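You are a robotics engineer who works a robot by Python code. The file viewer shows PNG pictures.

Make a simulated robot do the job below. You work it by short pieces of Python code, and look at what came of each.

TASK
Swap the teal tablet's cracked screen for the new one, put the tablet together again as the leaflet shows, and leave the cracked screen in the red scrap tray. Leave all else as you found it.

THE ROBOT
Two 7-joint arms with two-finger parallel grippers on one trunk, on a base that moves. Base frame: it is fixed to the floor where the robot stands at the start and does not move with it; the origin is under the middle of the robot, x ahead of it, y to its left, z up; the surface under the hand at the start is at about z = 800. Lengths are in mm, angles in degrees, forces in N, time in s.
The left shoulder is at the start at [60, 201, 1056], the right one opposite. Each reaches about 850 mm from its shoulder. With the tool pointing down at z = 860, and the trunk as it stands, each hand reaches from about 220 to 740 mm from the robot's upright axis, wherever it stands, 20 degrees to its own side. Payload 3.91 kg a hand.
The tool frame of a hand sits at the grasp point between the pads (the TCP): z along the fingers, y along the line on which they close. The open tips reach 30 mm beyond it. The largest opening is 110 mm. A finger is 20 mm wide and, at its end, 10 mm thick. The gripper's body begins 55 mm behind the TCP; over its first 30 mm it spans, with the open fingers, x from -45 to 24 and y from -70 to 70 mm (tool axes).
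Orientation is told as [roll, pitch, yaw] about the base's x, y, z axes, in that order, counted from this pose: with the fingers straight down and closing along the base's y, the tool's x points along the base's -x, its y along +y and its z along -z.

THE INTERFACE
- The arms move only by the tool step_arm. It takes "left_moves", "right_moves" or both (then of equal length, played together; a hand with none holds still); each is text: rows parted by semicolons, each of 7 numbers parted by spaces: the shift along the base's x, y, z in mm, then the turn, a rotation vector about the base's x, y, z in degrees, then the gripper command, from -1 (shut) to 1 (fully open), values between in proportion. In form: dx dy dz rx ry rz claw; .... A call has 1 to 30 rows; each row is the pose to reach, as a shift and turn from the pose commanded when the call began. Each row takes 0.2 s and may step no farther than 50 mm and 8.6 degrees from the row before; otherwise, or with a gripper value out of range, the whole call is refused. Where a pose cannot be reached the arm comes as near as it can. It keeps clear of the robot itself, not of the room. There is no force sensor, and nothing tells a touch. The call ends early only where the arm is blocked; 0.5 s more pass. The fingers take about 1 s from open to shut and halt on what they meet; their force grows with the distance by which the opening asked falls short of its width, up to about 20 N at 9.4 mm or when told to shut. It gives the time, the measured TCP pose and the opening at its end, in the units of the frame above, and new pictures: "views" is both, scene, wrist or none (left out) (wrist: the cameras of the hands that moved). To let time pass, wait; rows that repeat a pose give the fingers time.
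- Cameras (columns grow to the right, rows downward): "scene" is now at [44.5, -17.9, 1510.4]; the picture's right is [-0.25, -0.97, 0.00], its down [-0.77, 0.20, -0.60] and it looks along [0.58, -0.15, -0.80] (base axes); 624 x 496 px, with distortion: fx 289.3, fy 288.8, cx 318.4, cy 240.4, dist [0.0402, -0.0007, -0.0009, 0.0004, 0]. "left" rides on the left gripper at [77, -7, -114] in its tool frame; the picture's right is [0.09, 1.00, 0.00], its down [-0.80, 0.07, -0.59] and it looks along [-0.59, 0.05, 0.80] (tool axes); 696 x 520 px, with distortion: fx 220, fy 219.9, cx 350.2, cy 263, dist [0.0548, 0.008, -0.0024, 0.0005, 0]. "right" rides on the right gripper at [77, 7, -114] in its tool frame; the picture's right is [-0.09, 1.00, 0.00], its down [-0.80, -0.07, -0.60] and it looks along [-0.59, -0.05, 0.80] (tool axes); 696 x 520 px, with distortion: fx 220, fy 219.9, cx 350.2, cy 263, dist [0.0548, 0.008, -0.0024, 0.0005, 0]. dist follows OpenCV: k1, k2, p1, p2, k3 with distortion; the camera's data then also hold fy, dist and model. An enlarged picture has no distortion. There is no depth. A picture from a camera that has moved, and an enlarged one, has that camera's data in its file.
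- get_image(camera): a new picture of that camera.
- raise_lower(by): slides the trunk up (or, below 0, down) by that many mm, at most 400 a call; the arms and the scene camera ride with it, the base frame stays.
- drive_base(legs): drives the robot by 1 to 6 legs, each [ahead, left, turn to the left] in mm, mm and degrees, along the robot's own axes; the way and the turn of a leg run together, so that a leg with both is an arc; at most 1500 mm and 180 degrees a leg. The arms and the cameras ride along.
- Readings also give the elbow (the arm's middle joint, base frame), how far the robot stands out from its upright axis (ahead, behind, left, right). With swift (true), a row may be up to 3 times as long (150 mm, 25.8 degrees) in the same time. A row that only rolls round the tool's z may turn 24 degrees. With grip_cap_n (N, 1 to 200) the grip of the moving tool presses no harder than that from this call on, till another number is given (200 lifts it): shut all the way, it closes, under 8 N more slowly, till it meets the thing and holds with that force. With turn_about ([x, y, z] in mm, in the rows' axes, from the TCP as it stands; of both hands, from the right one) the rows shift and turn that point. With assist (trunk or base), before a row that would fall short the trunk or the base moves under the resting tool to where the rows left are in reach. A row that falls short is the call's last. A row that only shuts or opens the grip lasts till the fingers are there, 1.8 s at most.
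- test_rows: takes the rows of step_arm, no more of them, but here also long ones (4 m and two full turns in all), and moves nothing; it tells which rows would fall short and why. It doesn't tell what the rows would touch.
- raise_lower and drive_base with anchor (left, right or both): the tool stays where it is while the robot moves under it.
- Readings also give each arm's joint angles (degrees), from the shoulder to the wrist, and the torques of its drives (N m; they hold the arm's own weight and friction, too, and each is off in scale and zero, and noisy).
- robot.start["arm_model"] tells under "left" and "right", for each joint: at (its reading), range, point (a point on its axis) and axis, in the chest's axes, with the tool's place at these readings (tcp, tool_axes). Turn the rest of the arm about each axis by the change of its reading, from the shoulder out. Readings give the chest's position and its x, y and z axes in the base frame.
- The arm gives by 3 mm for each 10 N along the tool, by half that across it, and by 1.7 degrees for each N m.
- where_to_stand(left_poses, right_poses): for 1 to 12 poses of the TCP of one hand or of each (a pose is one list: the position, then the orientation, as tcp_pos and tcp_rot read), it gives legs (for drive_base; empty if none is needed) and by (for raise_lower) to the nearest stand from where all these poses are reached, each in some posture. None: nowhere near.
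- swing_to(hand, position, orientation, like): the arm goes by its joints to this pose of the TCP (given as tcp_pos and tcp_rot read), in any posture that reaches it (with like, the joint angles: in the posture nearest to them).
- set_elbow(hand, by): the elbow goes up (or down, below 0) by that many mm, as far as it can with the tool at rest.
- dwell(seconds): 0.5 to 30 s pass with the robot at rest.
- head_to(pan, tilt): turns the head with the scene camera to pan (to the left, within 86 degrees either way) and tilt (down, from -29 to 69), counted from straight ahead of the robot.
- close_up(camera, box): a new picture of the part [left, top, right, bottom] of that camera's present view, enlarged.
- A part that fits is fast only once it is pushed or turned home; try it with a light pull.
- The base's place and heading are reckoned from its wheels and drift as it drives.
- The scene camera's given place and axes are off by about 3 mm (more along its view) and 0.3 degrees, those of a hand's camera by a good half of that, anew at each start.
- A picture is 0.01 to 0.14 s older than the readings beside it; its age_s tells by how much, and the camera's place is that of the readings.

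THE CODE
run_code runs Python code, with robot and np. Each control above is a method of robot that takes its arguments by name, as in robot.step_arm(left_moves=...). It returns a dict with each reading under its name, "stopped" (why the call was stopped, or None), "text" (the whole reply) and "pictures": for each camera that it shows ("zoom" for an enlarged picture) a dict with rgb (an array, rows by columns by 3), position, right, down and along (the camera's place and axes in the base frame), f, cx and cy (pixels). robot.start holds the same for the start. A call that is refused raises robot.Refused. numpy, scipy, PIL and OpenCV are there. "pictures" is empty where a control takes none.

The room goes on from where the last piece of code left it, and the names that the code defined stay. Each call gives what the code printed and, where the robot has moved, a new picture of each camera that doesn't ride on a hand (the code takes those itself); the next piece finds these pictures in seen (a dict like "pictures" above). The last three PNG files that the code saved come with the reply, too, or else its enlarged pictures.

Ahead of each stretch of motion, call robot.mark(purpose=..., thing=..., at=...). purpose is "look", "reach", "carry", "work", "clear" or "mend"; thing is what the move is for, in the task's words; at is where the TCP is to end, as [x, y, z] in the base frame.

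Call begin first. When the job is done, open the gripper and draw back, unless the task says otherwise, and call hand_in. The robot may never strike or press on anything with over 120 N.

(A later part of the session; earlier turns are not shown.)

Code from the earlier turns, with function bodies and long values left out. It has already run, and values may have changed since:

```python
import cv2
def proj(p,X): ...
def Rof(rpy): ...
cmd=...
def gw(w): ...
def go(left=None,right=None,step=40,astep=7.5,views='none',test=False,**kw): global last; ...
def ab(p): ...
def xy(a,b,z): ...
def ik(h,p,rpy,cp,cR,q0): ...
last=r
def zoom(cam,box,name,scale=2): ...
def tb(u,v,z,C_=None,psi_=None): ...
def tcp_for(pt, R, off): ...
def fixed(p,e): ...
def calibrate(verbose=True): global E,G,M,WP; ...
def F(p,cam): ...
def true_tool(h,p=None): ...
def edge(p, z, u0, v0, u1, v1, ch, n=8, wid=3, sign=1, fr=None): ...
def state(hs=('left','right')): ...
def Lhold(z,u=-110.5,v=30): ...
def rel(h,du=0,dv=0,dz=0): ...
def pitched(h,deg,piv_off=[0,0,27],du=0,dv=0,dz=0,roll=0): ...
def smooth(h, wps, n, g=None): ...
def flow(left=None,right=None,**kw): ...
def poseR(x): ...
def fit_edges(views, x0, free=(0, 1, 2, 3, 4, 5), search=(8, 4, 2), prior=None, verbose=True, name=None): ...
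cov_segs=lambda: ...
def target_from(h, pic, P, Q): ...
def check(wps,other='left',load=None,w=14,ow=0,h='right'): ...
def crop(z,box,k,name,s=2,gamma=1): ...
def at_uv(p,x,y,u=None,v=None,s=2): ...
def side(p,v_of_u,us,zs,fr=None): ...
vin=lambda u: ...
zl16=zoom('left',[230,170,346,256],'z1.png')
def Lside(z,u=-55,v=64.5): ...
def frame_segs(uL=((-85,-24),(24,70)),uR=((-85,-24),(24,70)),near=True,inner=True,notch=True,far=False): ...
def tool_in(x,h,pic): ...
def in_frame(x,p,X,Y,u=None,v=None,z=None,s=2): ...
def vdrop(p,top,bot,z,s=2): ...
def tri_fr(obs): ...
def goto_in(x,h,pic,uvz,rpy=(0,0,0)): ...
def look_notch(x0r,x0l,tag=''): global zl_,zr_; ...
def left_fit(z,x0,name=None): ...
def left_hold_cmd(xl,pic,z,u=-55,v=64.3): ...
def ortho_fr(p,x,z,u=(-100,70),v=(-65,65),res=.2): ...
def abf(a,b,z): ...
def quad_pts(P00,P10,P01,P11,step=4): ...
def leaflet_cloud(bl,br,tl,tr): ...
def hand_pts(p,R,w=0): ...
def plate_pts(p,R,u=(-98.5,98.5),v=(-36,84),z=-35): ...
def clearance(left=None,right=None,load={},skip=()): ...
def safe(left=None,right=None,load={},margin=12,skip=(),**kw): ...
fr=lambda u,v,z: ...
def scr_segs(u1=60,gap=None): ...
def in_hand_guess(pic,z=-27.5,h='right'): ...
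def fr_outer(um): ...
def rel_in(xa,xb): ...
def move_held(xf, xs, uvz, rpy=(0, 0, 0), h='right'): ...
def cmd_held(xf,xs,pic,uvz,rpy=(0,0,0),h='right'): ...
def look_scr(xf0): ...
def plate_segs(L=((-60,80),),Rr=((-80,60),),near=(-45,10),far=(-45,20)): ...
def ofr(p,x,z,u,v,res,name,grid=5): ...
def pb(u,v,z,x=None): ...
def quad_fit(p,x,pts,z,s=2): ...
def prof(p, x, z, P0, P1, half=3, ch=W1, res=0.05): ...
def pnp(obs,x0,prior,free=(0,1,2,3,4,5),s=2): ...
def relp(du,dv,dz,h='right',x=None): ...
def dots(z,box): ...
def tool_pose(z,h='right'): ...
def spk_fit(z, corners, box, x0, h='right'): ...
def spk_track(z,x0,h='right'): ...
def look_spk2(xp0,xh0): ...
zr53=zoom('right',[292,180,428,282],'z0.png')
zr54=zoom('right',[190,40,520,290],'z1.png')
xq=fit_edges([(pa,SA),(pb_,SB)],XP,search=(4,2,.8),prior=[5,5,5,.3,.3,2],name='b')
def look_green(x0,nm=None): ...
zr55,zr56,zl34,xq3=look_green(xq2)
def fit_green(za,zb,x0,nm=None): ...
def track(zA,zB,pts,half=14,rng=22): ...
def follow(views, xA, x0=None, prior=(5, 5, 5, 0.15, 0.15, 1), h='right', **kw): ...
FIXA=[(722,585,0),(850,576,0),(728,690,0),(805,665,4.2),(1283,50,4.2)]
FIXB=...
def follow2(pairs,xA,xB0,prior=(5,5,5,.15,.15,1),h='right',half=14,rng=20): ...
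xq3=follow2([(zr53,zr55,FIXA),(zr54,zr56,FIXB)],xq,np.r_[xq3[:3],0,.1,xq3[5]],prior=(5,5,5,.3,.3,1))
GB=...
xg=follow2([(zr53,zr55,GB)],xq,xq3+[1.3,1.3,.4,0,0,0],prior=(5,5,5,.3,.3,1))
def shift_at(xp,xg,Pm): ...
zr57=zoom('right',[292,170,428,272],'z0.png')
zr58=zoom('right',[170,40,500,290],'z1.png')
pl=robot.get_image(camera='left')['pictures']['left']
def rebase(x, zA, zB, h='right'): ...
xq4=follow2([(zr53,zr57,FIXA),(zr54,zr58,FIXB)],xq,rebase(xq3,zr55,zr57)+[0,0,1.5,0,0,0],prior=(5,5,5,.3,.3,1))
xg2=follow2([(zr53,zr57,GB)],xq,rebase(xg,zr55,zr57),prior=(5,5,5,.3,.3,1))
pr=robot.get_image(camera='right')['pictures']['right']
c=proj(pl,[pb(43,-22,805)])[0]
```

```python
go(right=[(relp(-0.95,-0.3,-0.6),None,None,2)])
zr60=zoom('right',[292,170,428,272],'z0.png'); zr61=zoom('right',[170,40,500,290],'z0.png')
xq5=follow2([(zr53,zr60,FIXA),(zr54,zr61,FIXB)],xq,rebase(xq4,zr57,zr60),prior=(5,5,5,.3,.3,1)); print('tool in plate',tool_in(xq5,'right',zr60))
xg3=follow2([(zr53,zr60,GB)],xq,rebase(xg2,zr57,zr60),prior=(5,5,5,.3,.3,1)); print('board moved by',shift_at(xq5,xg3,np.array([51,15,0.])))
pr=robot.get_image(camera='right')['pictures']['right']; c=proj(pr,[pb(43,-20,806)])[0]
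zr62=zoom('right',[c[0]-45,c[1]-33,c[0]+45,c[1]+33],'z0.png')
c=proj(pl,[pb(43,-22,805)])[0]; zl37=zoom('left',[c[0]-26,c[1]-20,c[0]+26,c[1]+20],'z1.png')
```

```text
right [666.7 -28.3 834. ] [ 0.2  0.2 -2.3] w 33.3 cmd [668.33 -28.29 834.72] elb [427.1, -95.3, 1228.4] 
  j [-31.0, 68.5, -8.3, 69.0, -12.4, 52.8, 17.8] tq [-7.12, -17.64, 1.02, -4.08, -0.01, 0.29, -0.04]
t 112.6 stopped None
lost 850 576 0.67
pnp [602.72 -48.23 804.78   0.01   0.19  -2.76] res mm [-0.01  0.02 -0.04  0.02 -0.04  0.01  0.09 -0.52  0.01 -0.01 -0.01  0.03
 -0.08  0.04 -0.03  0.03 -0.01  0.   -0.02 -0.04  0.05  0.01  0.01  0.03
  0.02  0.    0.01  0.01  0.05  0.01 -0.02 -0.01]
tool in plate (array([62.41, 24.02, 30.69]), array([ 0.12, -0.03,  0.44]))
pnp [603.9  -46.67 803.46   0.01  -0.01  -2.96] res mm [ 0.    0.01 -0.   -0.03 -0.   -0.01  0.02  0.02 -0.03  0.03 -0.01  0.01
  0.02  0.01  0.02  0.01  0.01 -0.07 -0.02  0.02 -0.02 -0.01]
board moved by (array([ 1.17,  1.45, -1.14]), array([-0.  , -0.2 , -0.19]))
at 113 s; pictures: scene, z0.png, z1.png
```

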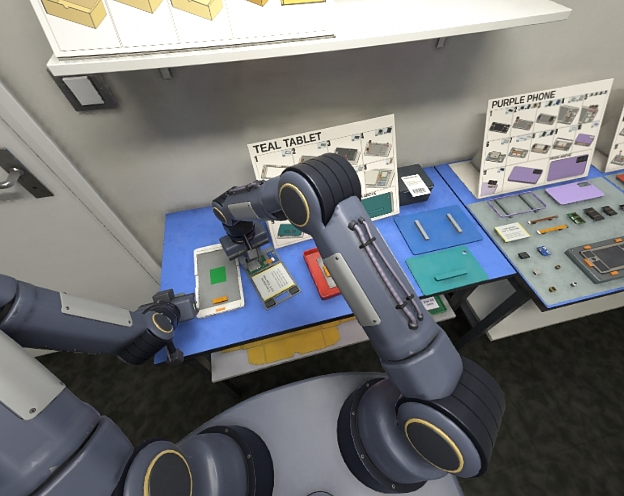

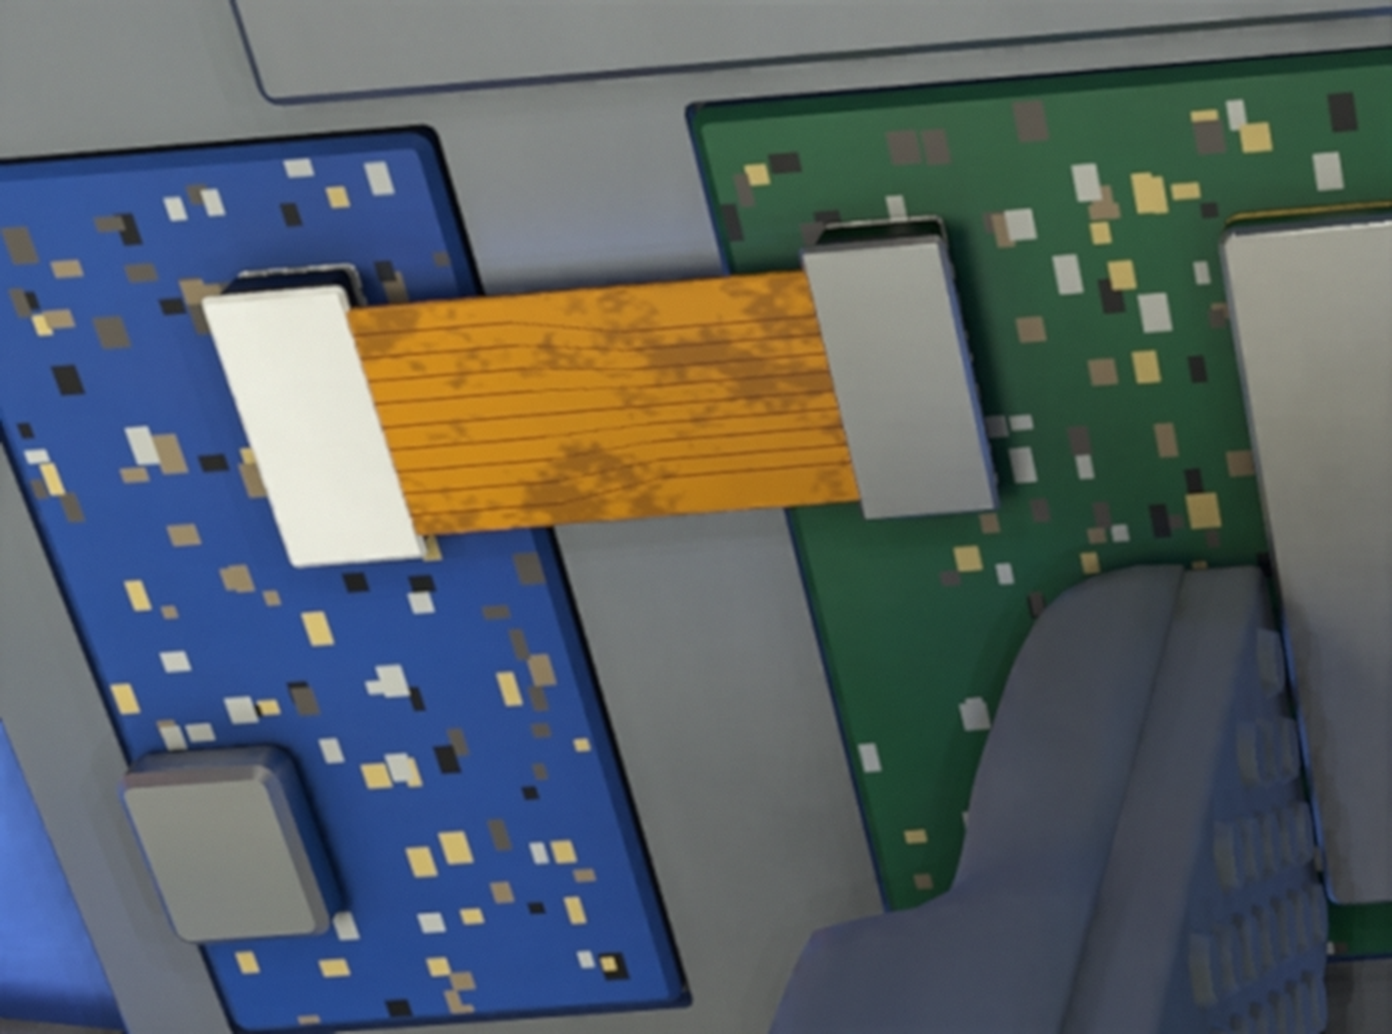

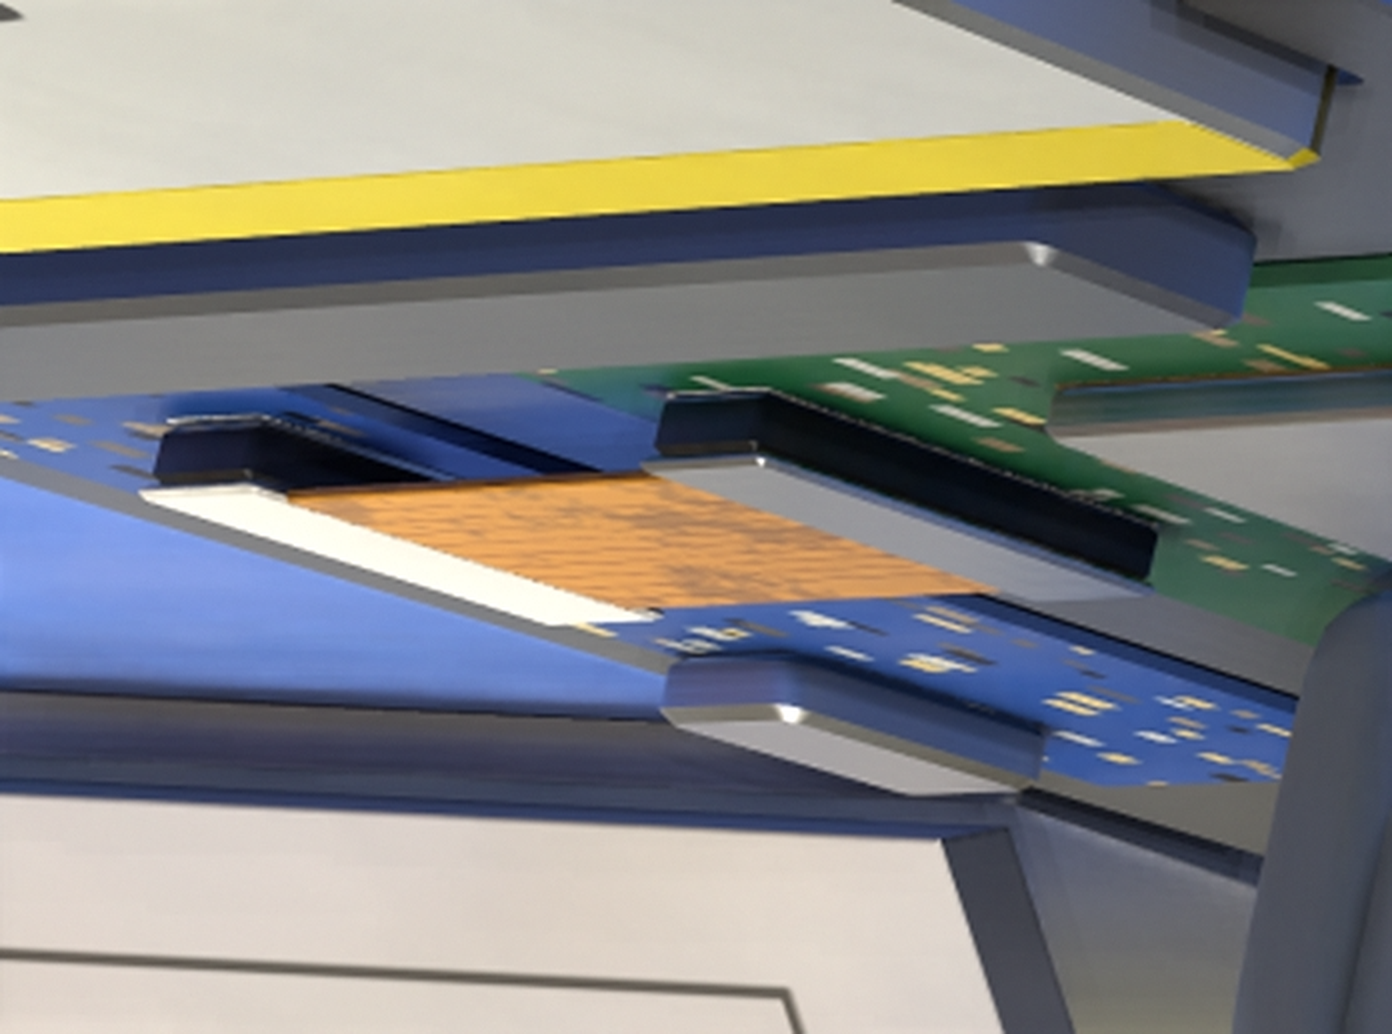

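```python
p_=cmd['right']['p'].copy()
robot.mark(purpose='clear',thing='green board',at=[float(p_[0]),float(p_[1]),850.0])
go(right=[(p_+[0,0,0.4],None,gw(39),1),(p_+[0,0,0.6],None,gw(39),1),(p_+[0,0,14],None,gw(39),2)])
zr63=zoom('right',[292,180,428,282],'z0.png'); zr64=zoom('right',[190,40,520,290],'z1.png')
xq6=follow2([(zr53,zr63,FIXA),(zr54,zr64,FIXB)],xq,xq5,prior=(5,5,5,.3,.3,1)); print('tool in plate',tool_in(xq6,'right',zr63))
xg4=follow2([(zr53,zr63,GB)],xq,xq6+[1.2,1.4,-1.1,0,0,0],prior=(5,5,5,.3,.3,1)); print('board moved by',shift_at(xq6,xg4,np.array([51,15,0.])))
print(last['left_joint angles'],last['chest position'],last['chest axes'],last['trunk travel left (down, up)'])
```

```text
right [666.9 -28.3 848.1] [-0.1  0.4 -2.3] w 39.1 cmd [668.33 -28.29 848.72] elb [419.6, -95.4, 1237.0] 
  j [-31.5, 67.1, -8.2, 68.9, -12.3, 54.6, 17.7] tq [-7.42, -17.5, 0.8, -4.04, 0.01, 0.18, -0.04]
t 114.4 stopped None
pnp [603.3  -48.58 804.41   0.06   0.12  -2.7 ] res mm [-0.01  0.01 -0.05  0.04 -0.02  0.   -0.02 -0.01  0.09 -0.93  0.01  0.01
  0.04  0.02 -0.02 -0.02  0.01  0.02 -0.    0.01  0.   -0.01  0.02 -0.03
  0.02  0.04 -0.02  0.01 -0.01  0.02  0.    0.04 -0.04 -0.01]
tool in plate (array([62.16, 23.59, 44.45]), array([0.02, 0.14, 0.34]))
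pnp [604.53 -47.05 802.74   0.07   0.18  -3.18] res mm [ 0.    0.04 -0.01  0.01 -0.03  0.02 -0.    0.05  0.03  0.03  0.02 -0.07
 -0.02 -0.43 -0.01  0.06 -0.01  0.01  0.    0.01  0.03 -0.01]
board moved by (array([ 1.28,  1.15, -1.71]), array([ 0.01,  0.06, -0.48]))
[11.2, 38.0, -0.9, 136.8, 8.8, -43.6, -28.0] [151.5, 103.7, 1057.1] [[0.938, -0.3465, -0.0022], [0.3465, 0.9381, -0.0009], [0.0023, 0.0001, 1.0]] [-501.0, 89.0]
at 114 s; pictures: scene, z0.png, z1.png
```

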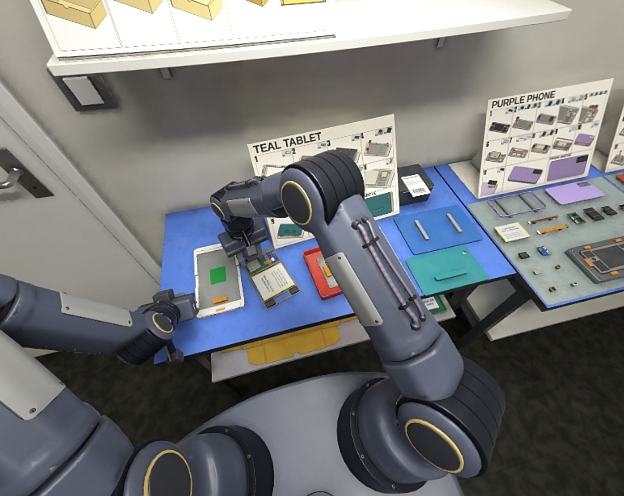

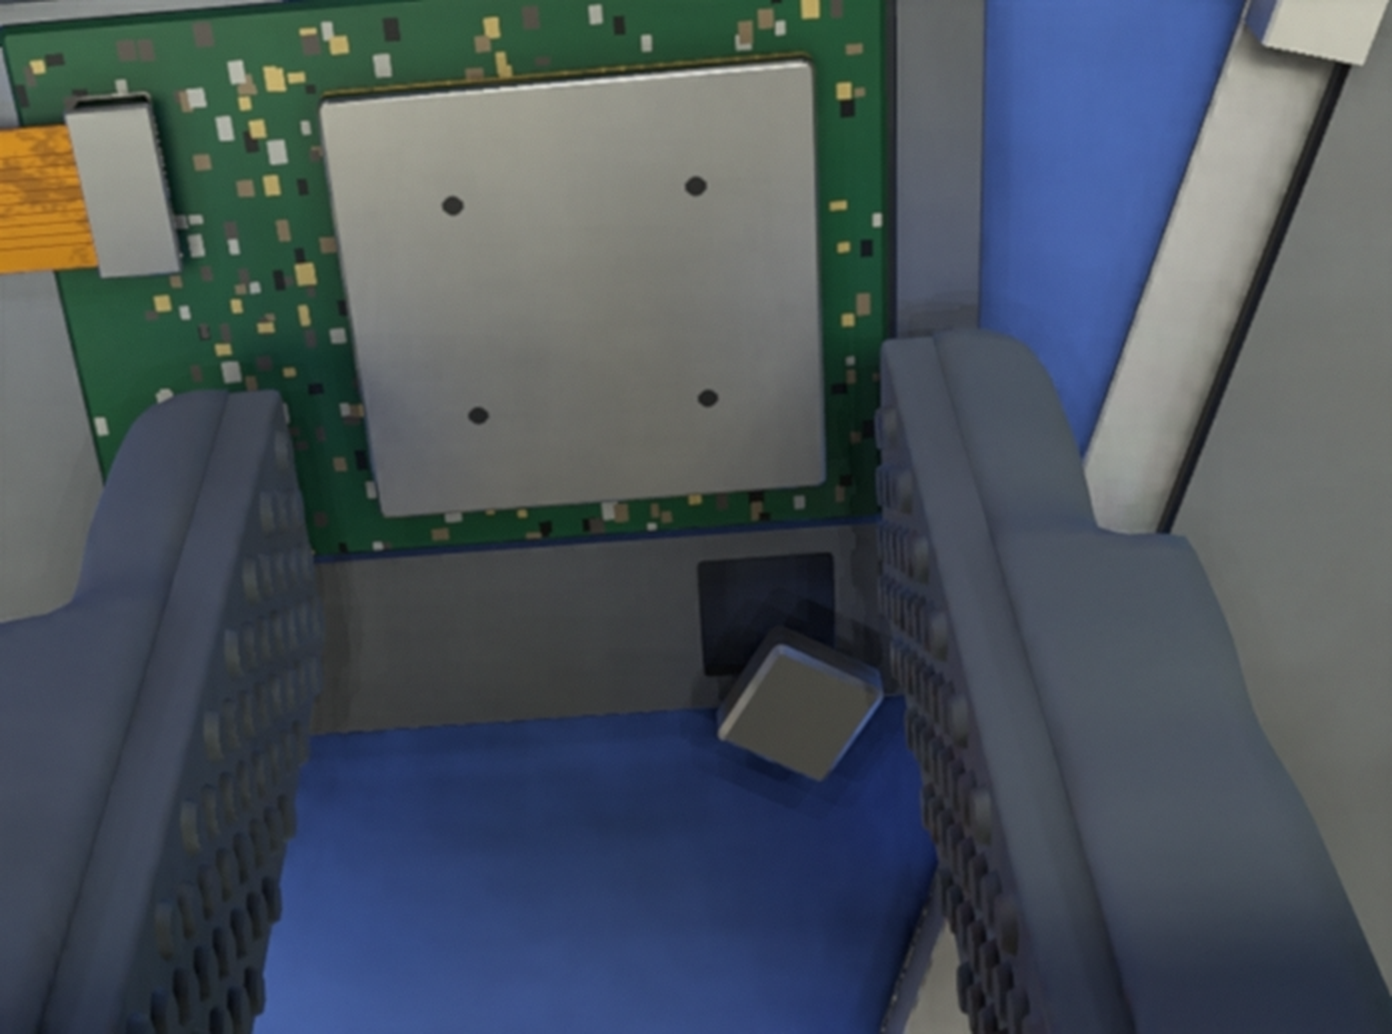

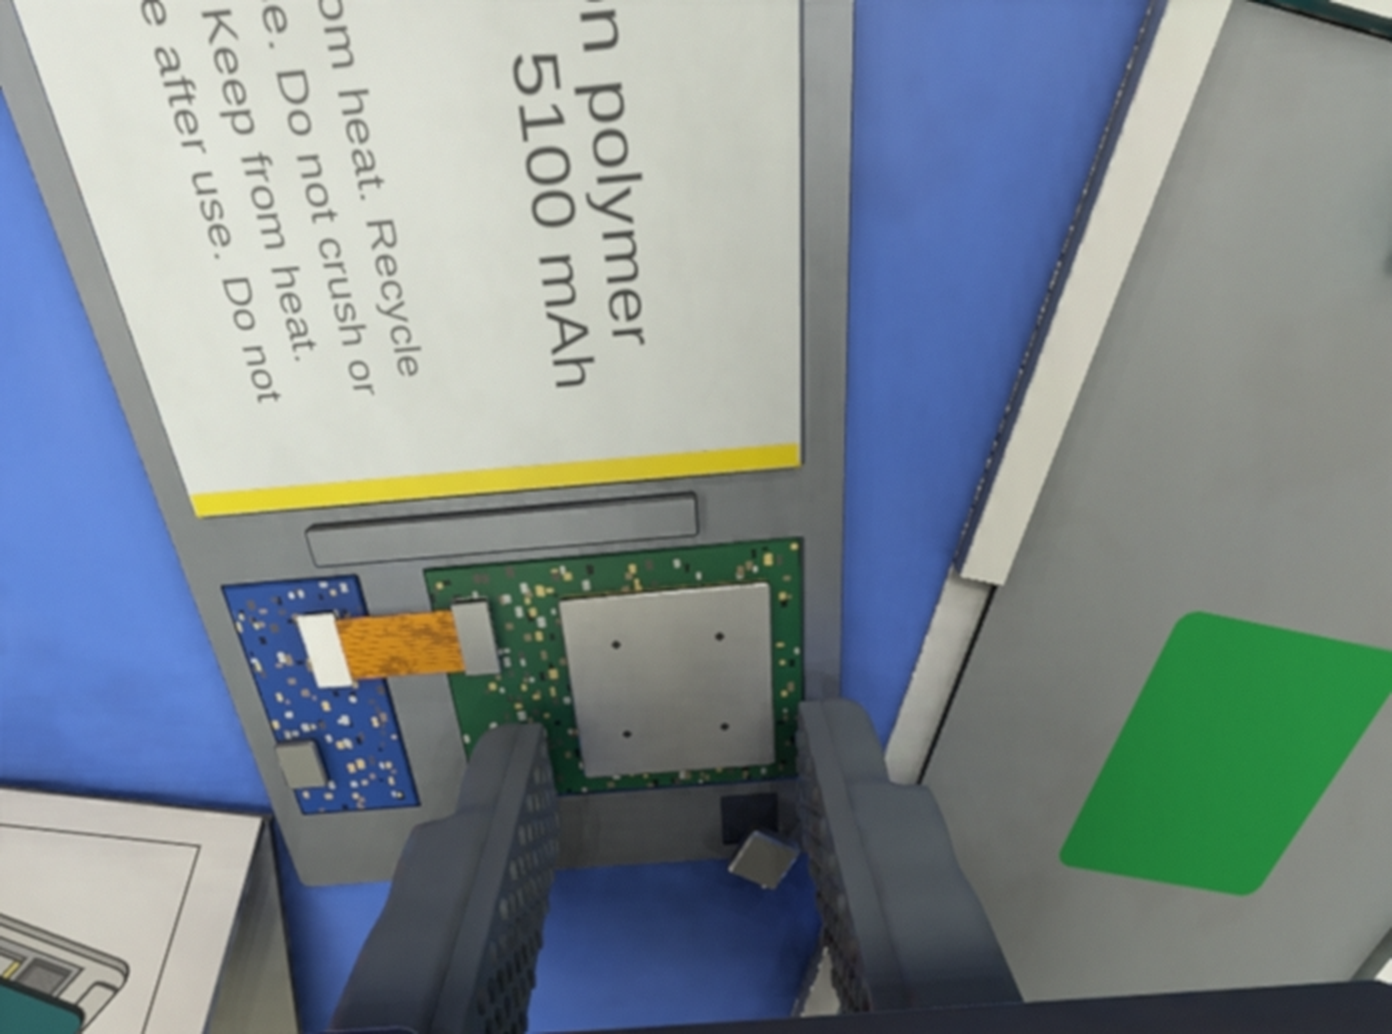

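```python
pa=F(zr63,'right');pb_=F(zr64,'right')
cm=quad_fit(pa,xq6,[(783,641),(885,695),(820,781),(717,731)],4.2)
fr=[in_frame(xq6,pb_,a,b,z=4.2) for a,b in [(1162,0),(965,578)]]; print('frame top edge',fr, in_frame(xq6,pa,937,865,z=-1),in_frame(xq6,pa,880,1020,z=-1))
d=(fr[1]-fr[0])[:2]; d/=np.linalg.norm(d); n=np.array([-d[1],d[0]]); print('dist to frame',(fr[1][:2]-cm[:2])@n,'frame dir',np.degrees(np.arctan2(d[1],d[0])))
XP=np.r_[(xq6[:2]+xq5[:2]+xq4[:2])/3,802.1,0,0,-2.78]; MOD=pb(cm[0],cm[1],805); print(MOD,ab(MOD))
cp=np.array(last['chest position']); cR=np.array(last['chest axes']).T
def chain(h,poses,q0):
    q=np.array(q0,float)
    for (p0,e0),(p1,e1) in zip(poses[:-1],poses[1:]):
        for t in np.linspace(0,1,9)[1:]: q,err,el=ik(h,p0*(1-t)+p1*t,list(np.array(e0)*(1-t)+np.array(e1)*t),cp,cR,q)
        print(h,np.round(ab(p1)),e1,np.round(q),'err',round(err,1),'elbow',np.round(ab(el)))
def at_corner(pt,e,side): return tcp_for(pt,Rof(e),[10*side,0,30])
eL=list(cmd['left']['R'].as_euler('xyz',degrees=True)); ep=[0,-52,-37]; pick=at_corner(MOD+[0,0,-2.5],ep,1)
for er,spot in [([0,75,70],xy(470,370,802)),([0,75,100],xy(470,370,802)),([0,75,45],xy(560,400,802)),([0,75,70],xy(600,395,802))]:
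    chain('left',[(cmd['left']['p'],eL),(pick,ep),(xy(560,300,900),[0,0,er[2]/2-18]),(at_corner(spot,er,-1),er)],last['left_joint angles']); print()
eR=list(cmd['right']['R'].as_euler('xyz',degrees=True))
for er,spot in [([0,75,-140],xy(465,200,802)),([0,66,-110],xy(465,280,802))]:
    chain('right',[(cmd['right']['p'],eR),(pick,ep),(xy(540,220,900),[0,0,er[2]/2-18]),(at_corner(spot,er,-1),er)],last['right_joint angles']); print()
```

```text
c [88.16 38.26  4.2 ] len 9.818081756295655 9.651431130594473 dirs 55.063883860747225 -34.42427560801255
frame top edge [array([-26.42,  87.17,   4.2 ]), array([38.17, 70.82,  4.2 ])] [108.29  49.9   -1.  ] [125.67  44.84  -1.  ]
dist to frame 19.297321535710985 frame dir -14.206989476275373
[692.87 -14.35 805.  ] [658.29 216.61 805.  ]
left [642. 222. 829.] [0, -52, -37] [ -2.  56.   5. 116.   9. -42. -33.] err 0.0 elbow [ 451.  401. 1236.]
left [560. 300. 900.] [0, 0, 17.0] [   2.   37.   14.  105.  142.  -49. -106.] err 0.0 elbow [ 374.  446. 1308.]
left [470. 396. 819.] [0, 75, 70] [  85.   78.   60.   97.  161.  -68. -113.] err 0.0 elbow [ 206.  681. 1010.]

left [642. 222. 829.] [0, -52, -37] [ -2.  56.   5. 116.   9. -42. -33.] err 0.0 elbow [ 451.  401. 1236.]
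left [560. 300. 900.] [0, 0, 32.0] [  3.  37.  15. 105. 141. -50. -90.] err 0.0 elbow [ 374.  449. 1307.]
left [457. 393. 819.] [0, 75, 100] [ 104.   80.   62.  116.  161.  -37. -110.] err 0.0 elbow [ 95. 673. 999.]

left [642. 222. 829.] [0, -52, -37] [ -2.  56.   5. 116.   9. -42. -33.] err 0.0 elbow [ 451.  401. 1236.]
left [560. 300. 900.] [0, 0, 4.5] [   3.   37.   14.  105.  141.  -49. -118.] err 0.0 elbow [ 374.  446. 1308.]
left [571. 424. 819.] [0, 75, 45] [  54.   84.   56.   54.  161. -104. -120.] err 0.0 elbow [372. 613. 998.]

left [642. 222. 829.] [0, -52, -37] [ -2.  56.   5. 116.   9. -42. -33.] err 0.0 elbow [ 451.  401. 1236.]
left [560. 300. 900.] [0, 0, 17.0] [   2.   37.   14.  105.  142.  -49. -106.] err 0.0 elbow [ 374.  446. 1308.]
left [600. 421. 819.] [0, 75, 70] [  66.   85.   65.   67.  161.  -81. -108.] err 0.0 elbow [310. 645. 979.]

right [642. 222. 829.] [0, -52, -37] [-80.  97. -58.  87.   3.  15.  81.] err 0.0 elbow [ 229.  269. 1130.]
right [540. 220. 900.] [0, 0, -88.0] [-64.  64. -43.  88.  27.  53.  85.] err 0.0 elbow [ 300.  148. 1291.]
right [452. 177. 819.] [0, 75, -140] [-15.  78. -13. 131. 137.  87. -22.] err 0.0 elbow [ 483.   -2. 1155.]

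right [642. 222. 829.] [0, -52, -37] [-80.  97. -58.  87.   3.  15.  81.] err 0.0 elbow [ 229.  269. 1130.]
right [540. 220. 900.] [0, 0, -73.0] [-61.  62. -38.  88.  22.  52.  74.] err 0.0 elbow [ 309.  135. 1297.]
right [465. 257. 823.] [0, 66, -110] [-10.  68.   3. 113. 103.  43.  -3.] err 0.0 elbow [ 472.  -50. 1195.]
at 114 s; pictures: none, as the robot has not moved
```

```python
ep=[0,-52,-37.3]; sdir=np.array([np.cos(np.radians(ep[2])),np.sin(np.radians(ep[2])),0])
A_t=MOD-1.5*sdir; A_t[2]=802.5
pre=at_corner(A_t+[0,0,13]-3*sdir,ep,1); print(pre,cmd['left'])
Rpark=pb(0,-78,900)
eL=cmd['left']['R'].as_euler('xyz',degrees=True)
Lw=[(cmd['left']['p']+[0,-5,6],list(eL),-1,2),((cmd['left']['p']+pre)/2+[0,0,10],[0,-48,-28],gw(8),2.5),(pre,ep,gw(14),3)]
Rw=[(pb(35,-15,885),[0,0.3,-3],gw(60),2),(Rpark,[0,0.3,-3],gw(90),2)]
print(clearance(Lw,Rw))
robot.mark(purpose='mend',thing='camera module',at=[float(v) for v in at_corner(A_t,ep,1)])
safe(left=Lw,right=Rw,margin=15)
pl=robot.get_image(camera='left')['pictures']['left']; c=proj(pl,[MOD+[0,0,5]])[0]; print(c)
zl38=zoom('left',[c[0]-58,c[1]-43,c[0]+58,c[1]+44],'z0.png')
pr=robot.get_image(camera='right')['pictures']['right']; c=proj(pr,[MOD])[0]; print(c)
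zr65=zoom('right',[c[0]-58,c[1]-60,c[0]+58,c[1]+27],'z1.png')
zs34=zoom('scene',[190,232,294,316],'z2.png')
```

```text
[675.38  -1.03 841.85] {'p': array([642.13, 176.3 , 853.5 ]), 'R': Rotation.from_matrix(array([[ 0.67,  0.33, -0.67],
                            [-0.23,  0.94,  0.23],
                            [ 0.7 ,  0.  ,  0.71]])), 'g': -1}
{('left', 'leaflet'): (70.7, 8.0), ('left', 'tray'): (134.5, 8.0), ('left', 'printer'): (481.7, 8.0), ('left', 'shelf'): (320.1, 7.0), ('right', 'leaflet'): (25.2, 0.0), ('right', 'tray'): (42.4, 3.5), ('right', 'printer'): (331.4, 4.0), ('right', 'shelf'): (150.6, 4.0), 'hands': (26.0, 8.0)}
{('left', 'leaflet'): (70.7, 8.0), ('right', 'leaflet'): (25.2, 0.0), ('right', 'tray'): (42.4, 3.5), 'hands': (26.0, 8.0)}
left [674.   -2.6 840.7] [  0.7 -51.9 -37.6] w 13.9 cmd [675.38  -1.03 841.85] elb [552.1, 234.5, 1248.0] 
  j [-2.2, 53.8, 5.6, 118.3, 11.0, -41.8, -34.3] tq [-5.27, -13.82, 5.06, -2.23, 0.07, -0.78, 0.15]
right [ 597.7 -127.3  898.9] [-0.2 -0.3 -3. ] w 89.9 cmd [ 599.17 -126.2   900.  ] elb [359.2, -158.1, 1304.4] 
  j [-26.0, 48.3, -10.7, 89.4, -14.8, 49.9, 11.3] tq [-6.49, -13.89, 0.88, -3.98, -0.04, 0.3, -0.06]
t 116.5 stopped None
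[352.99 214.59]
[460.39 262.11]
at 116 s; pictures: scene, z0.png, z1.png, z2.png
```

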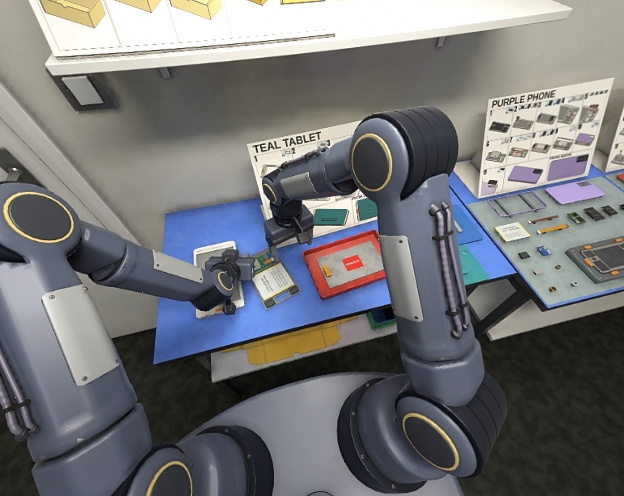

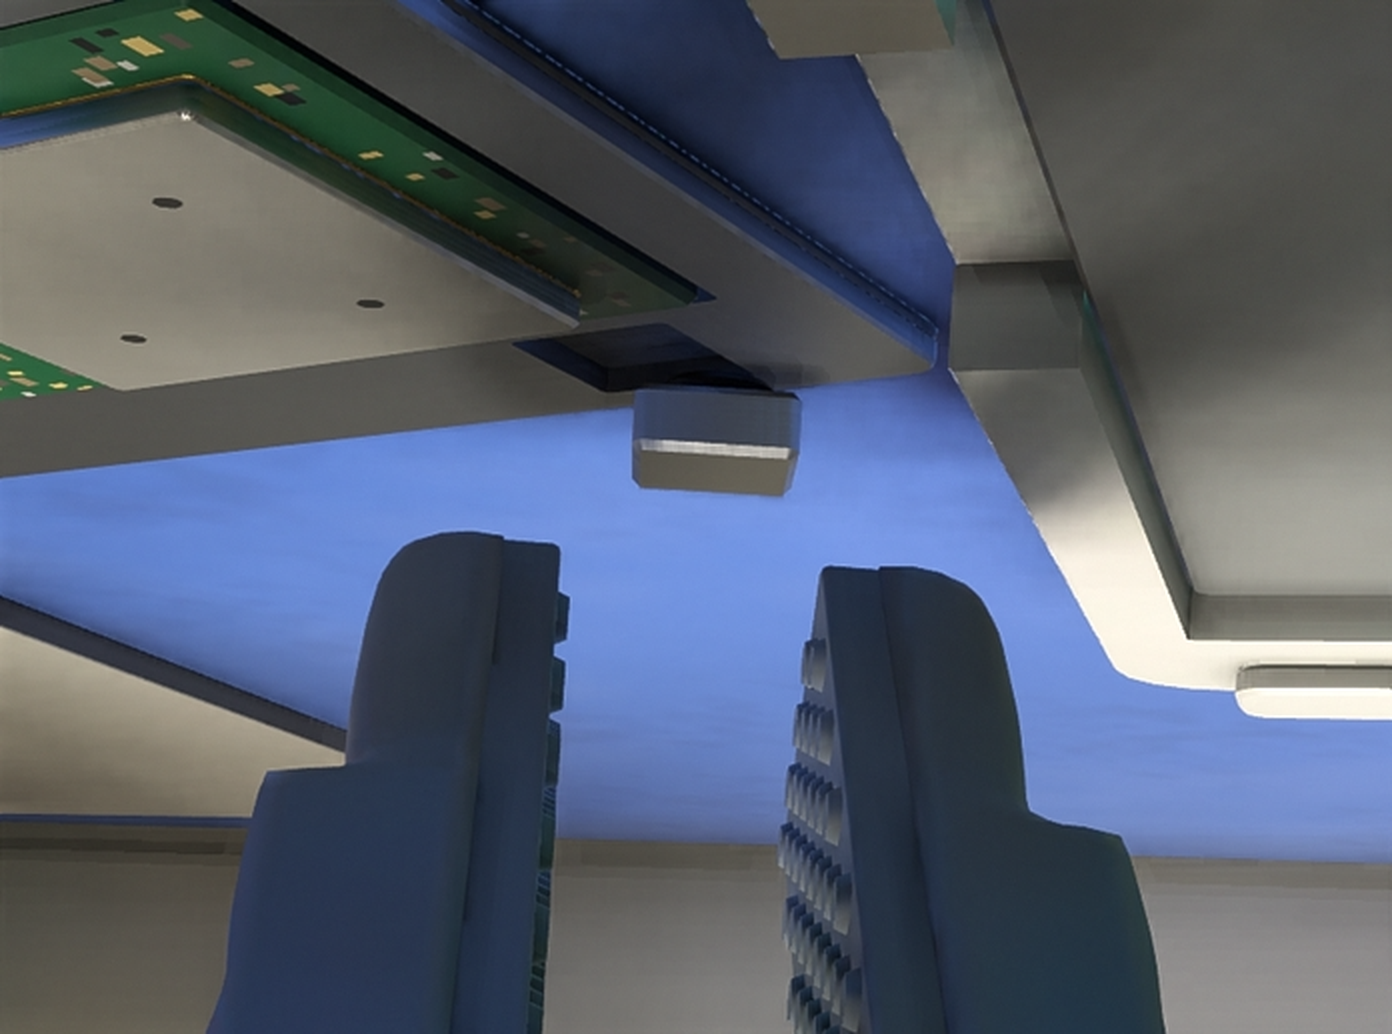

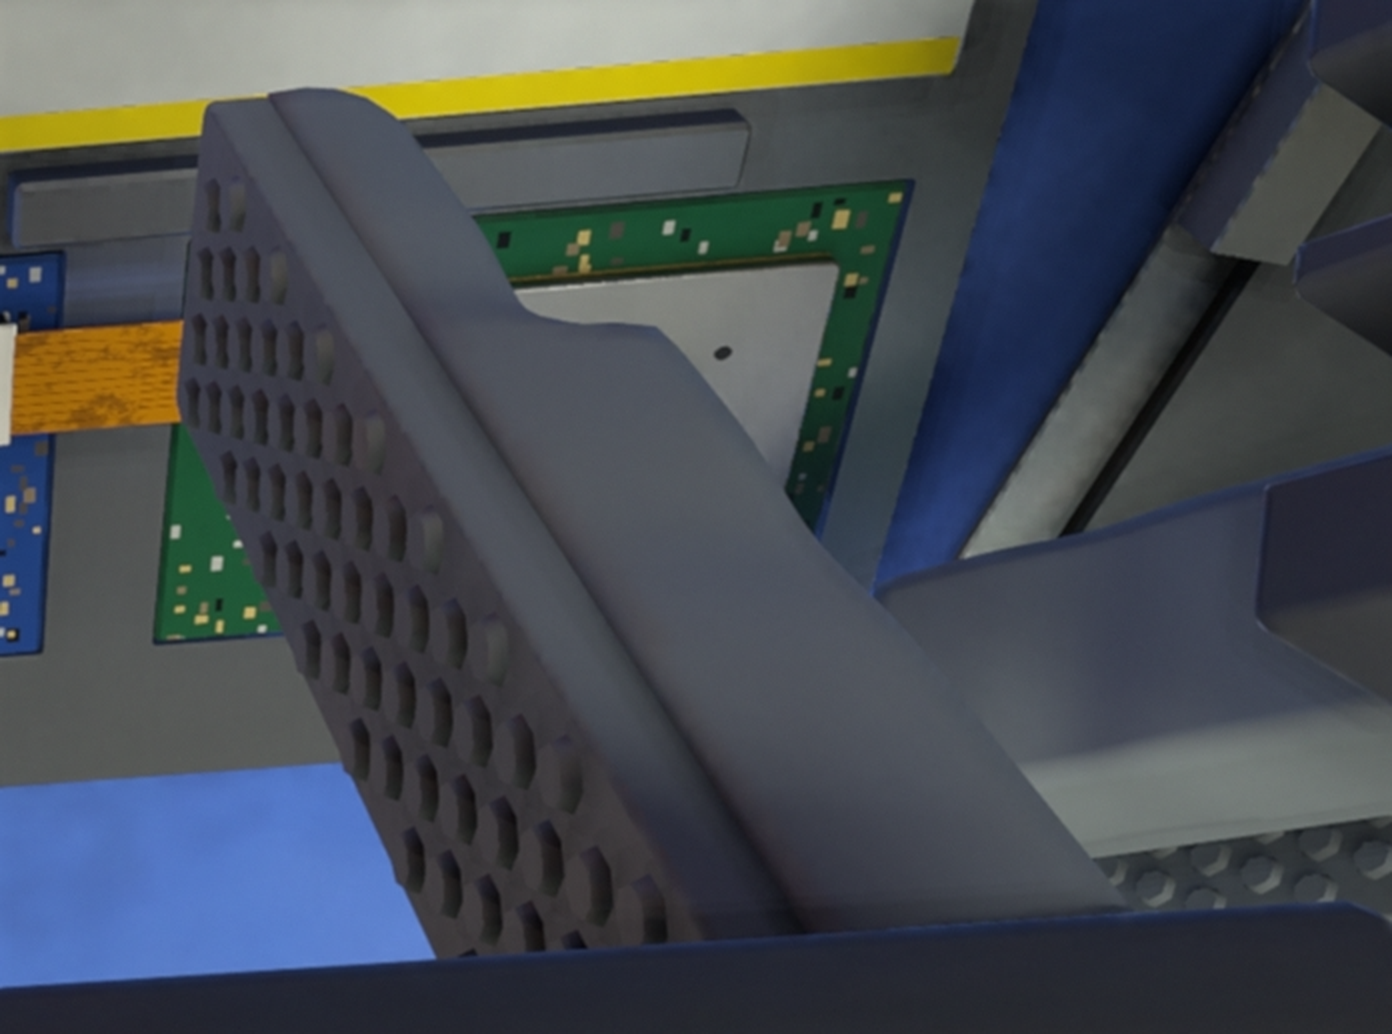

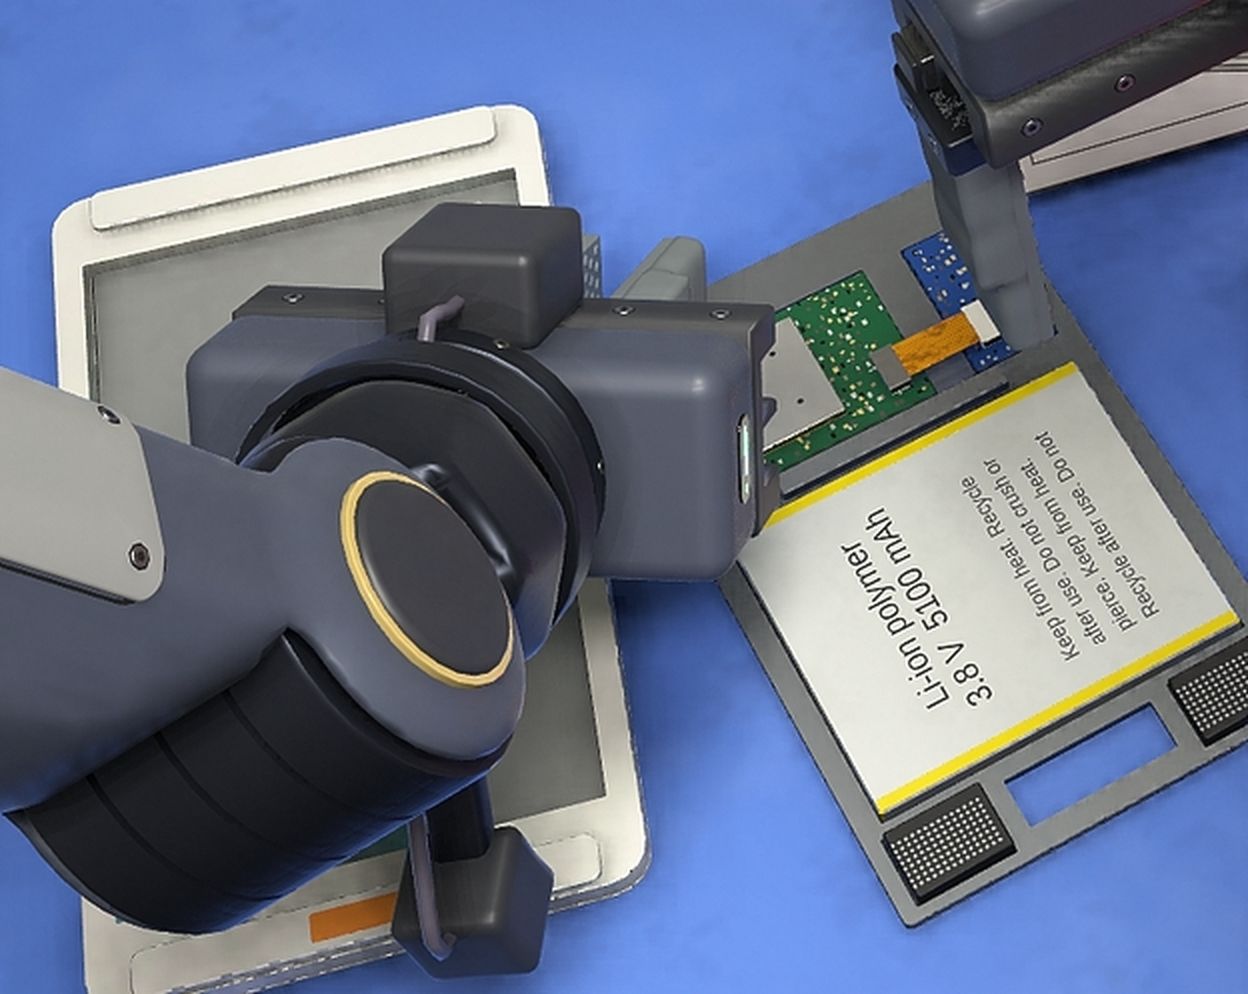

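```python
pl_=F(zl38,'left')
HO=[np.array(in_frame(xq6,F(zr63,'right'),a,b,z=1.8)) for a,b in [(695,186),(707,398),(478,415)]]; print(HO)
xl=pnp([(pl_,HO[0],(167,202)),(pl_,HO[1],(370,303)),(pl_,HO[2],(133,339)),(pl_,(75.95,30.45,0),(511,344)),(pl_,(86.75,30.45,0),(607,392)),(pl_,(75.95,41.3,0),(666,322)),(pl_,(73.75,46.4,0),(717,297))],XP,[5,5,5,.3,.3,.5])
xtl=tool_pose(zl38,'left'); print('tool in plate',tool_in(xl,'left',zl38))
print('pad corners in tool',in_frame(xtl,pl_,560,545,z=-30),in_frame(xtl,pl_,822,567,z=-30),in_frame(xtl,pl_,560,545,u=-10),in_frame(xtl,pl_,822,567,u=-10))
# module frame: x along the pick direction
xm=np.r_[xl[:3]+Rof(xl[3:]).apply([cm[0],cm[1],0]),xl[3],xl[4],xl[5]-34.6]
print('near face',[in_frame(xm,pl_,a,b,u=-5) for a,b in [(634,388),(801,397),(633,443),(799,453)]],'far',[in_frame(xm,pl_,a,b,u=5) for a,b in [(640,488),(785,496)]])
t,R=true_tool('left',zl38); Rm=Rof(xm[3:]).inv(); Ac=Rm.apply(t+R.apply([-10,0,-30])-xm[:3]); print('corner A in module frame',Ac,(Rm*R).as_euler('xyz',degrees=True))
print('frame notch corner',in_frame(xm,pl_,949,369,z=4.2),in_frame(xm,pl_,957,265,z=-1.3),in_frame(xm,pl_,1118,672,z=4.2))
```

```text
[array([45.3 , 32.19,  1.8 ]), array([61.4 , 32.19,  1.8 ]), array([61.38, 15.14,  1.8 ])]
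pnp [602.3  -47.83 804.    -0.23   1.1   -2.23] res mm [-0.09 -0.01  0.16 -0.22  0.1  -0.11 -0.32  0.05 -0.02  0.08 -0.13  0.01
  0.29  0.13]
tool in plate (array([70.43, 47.59, 36.74]), array([  2.06, -52.65, -36.47]))
pad corners in tool [ -9.67  -7.76 -30.  ] [ -9.59   7.97 -30.  ] [-10.    -7.76 -29.28] [-10.     7.88 -29.12]
near face [array([-5.  , -5.74,  1.93]), array([-5.  ,  4.09,  1.77]), array([-5.  , -5.62,  5.16]), array([-5.  ,  4.15,  5.07])] far [array([ 5. , -4.8,  5.4]), array([5.  , 4.28, 5.28])]
corner A in module frame [-2.16 -1.78 10.6 ] [  1.11 -52.99  -1.12]
frame notch corner [-21.14  10.46   4.2 ] [-21.23  10.56  -1.3 ] [64.84 38.55  4.2 ]
at 116 s; pictures: none, as the robot has not moved
```

```python
def set_corner(h,dA,e,side=1):
    A0=cmd[h]['p']+cmd[h]['R'].apply([-10*side,0,-30]); return at_corner(A0+dA,e,side)
ndir=np.array([-sdir[1],sdir[0],0]); e2=[-0.5,-52,-36.3]
P=set_corner('left',1.0*sdir-0.1*ndir+[0,0,-9.0],e2); P1=set_corner('left',1.0*sdir-0.1*ndir+[0,0,-4.0],e2)
go(left=[(P1,e2,None,1),(P,e2,None,2)])
zl39=zoom('left',[295,171,411,258],'z0.png')
pr=robot.get_image(camera='right')['pictures']['right']; c=proj(pr,[tb(-110,-20,820)])[0]; print(c)
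zr66=zoom('right',[max(0,c[0]-130),max(0,c[1]-100),min(696,c[0]+130),max(0,c[1]-100)+195],'z1.png')
```

```text
left [676.9  -2.9 831.2] [ -0.4 -51.7 -36.1] w 13.8 cmd [676.09  -1.75 832.85] elb [558.7, 232.0, 1241.2] 
  j [-1.6, 55.4, 5.8, 117.6, 10.5, -42.6, -33.5] tq [-5.22, -12.96, 4.63, -2.46, 0.06, -0.85, 0.16]
t 117.4 stopped None
[673.21 109.85]
at 117 s; pictures: scene, z0.png, z1.png
```

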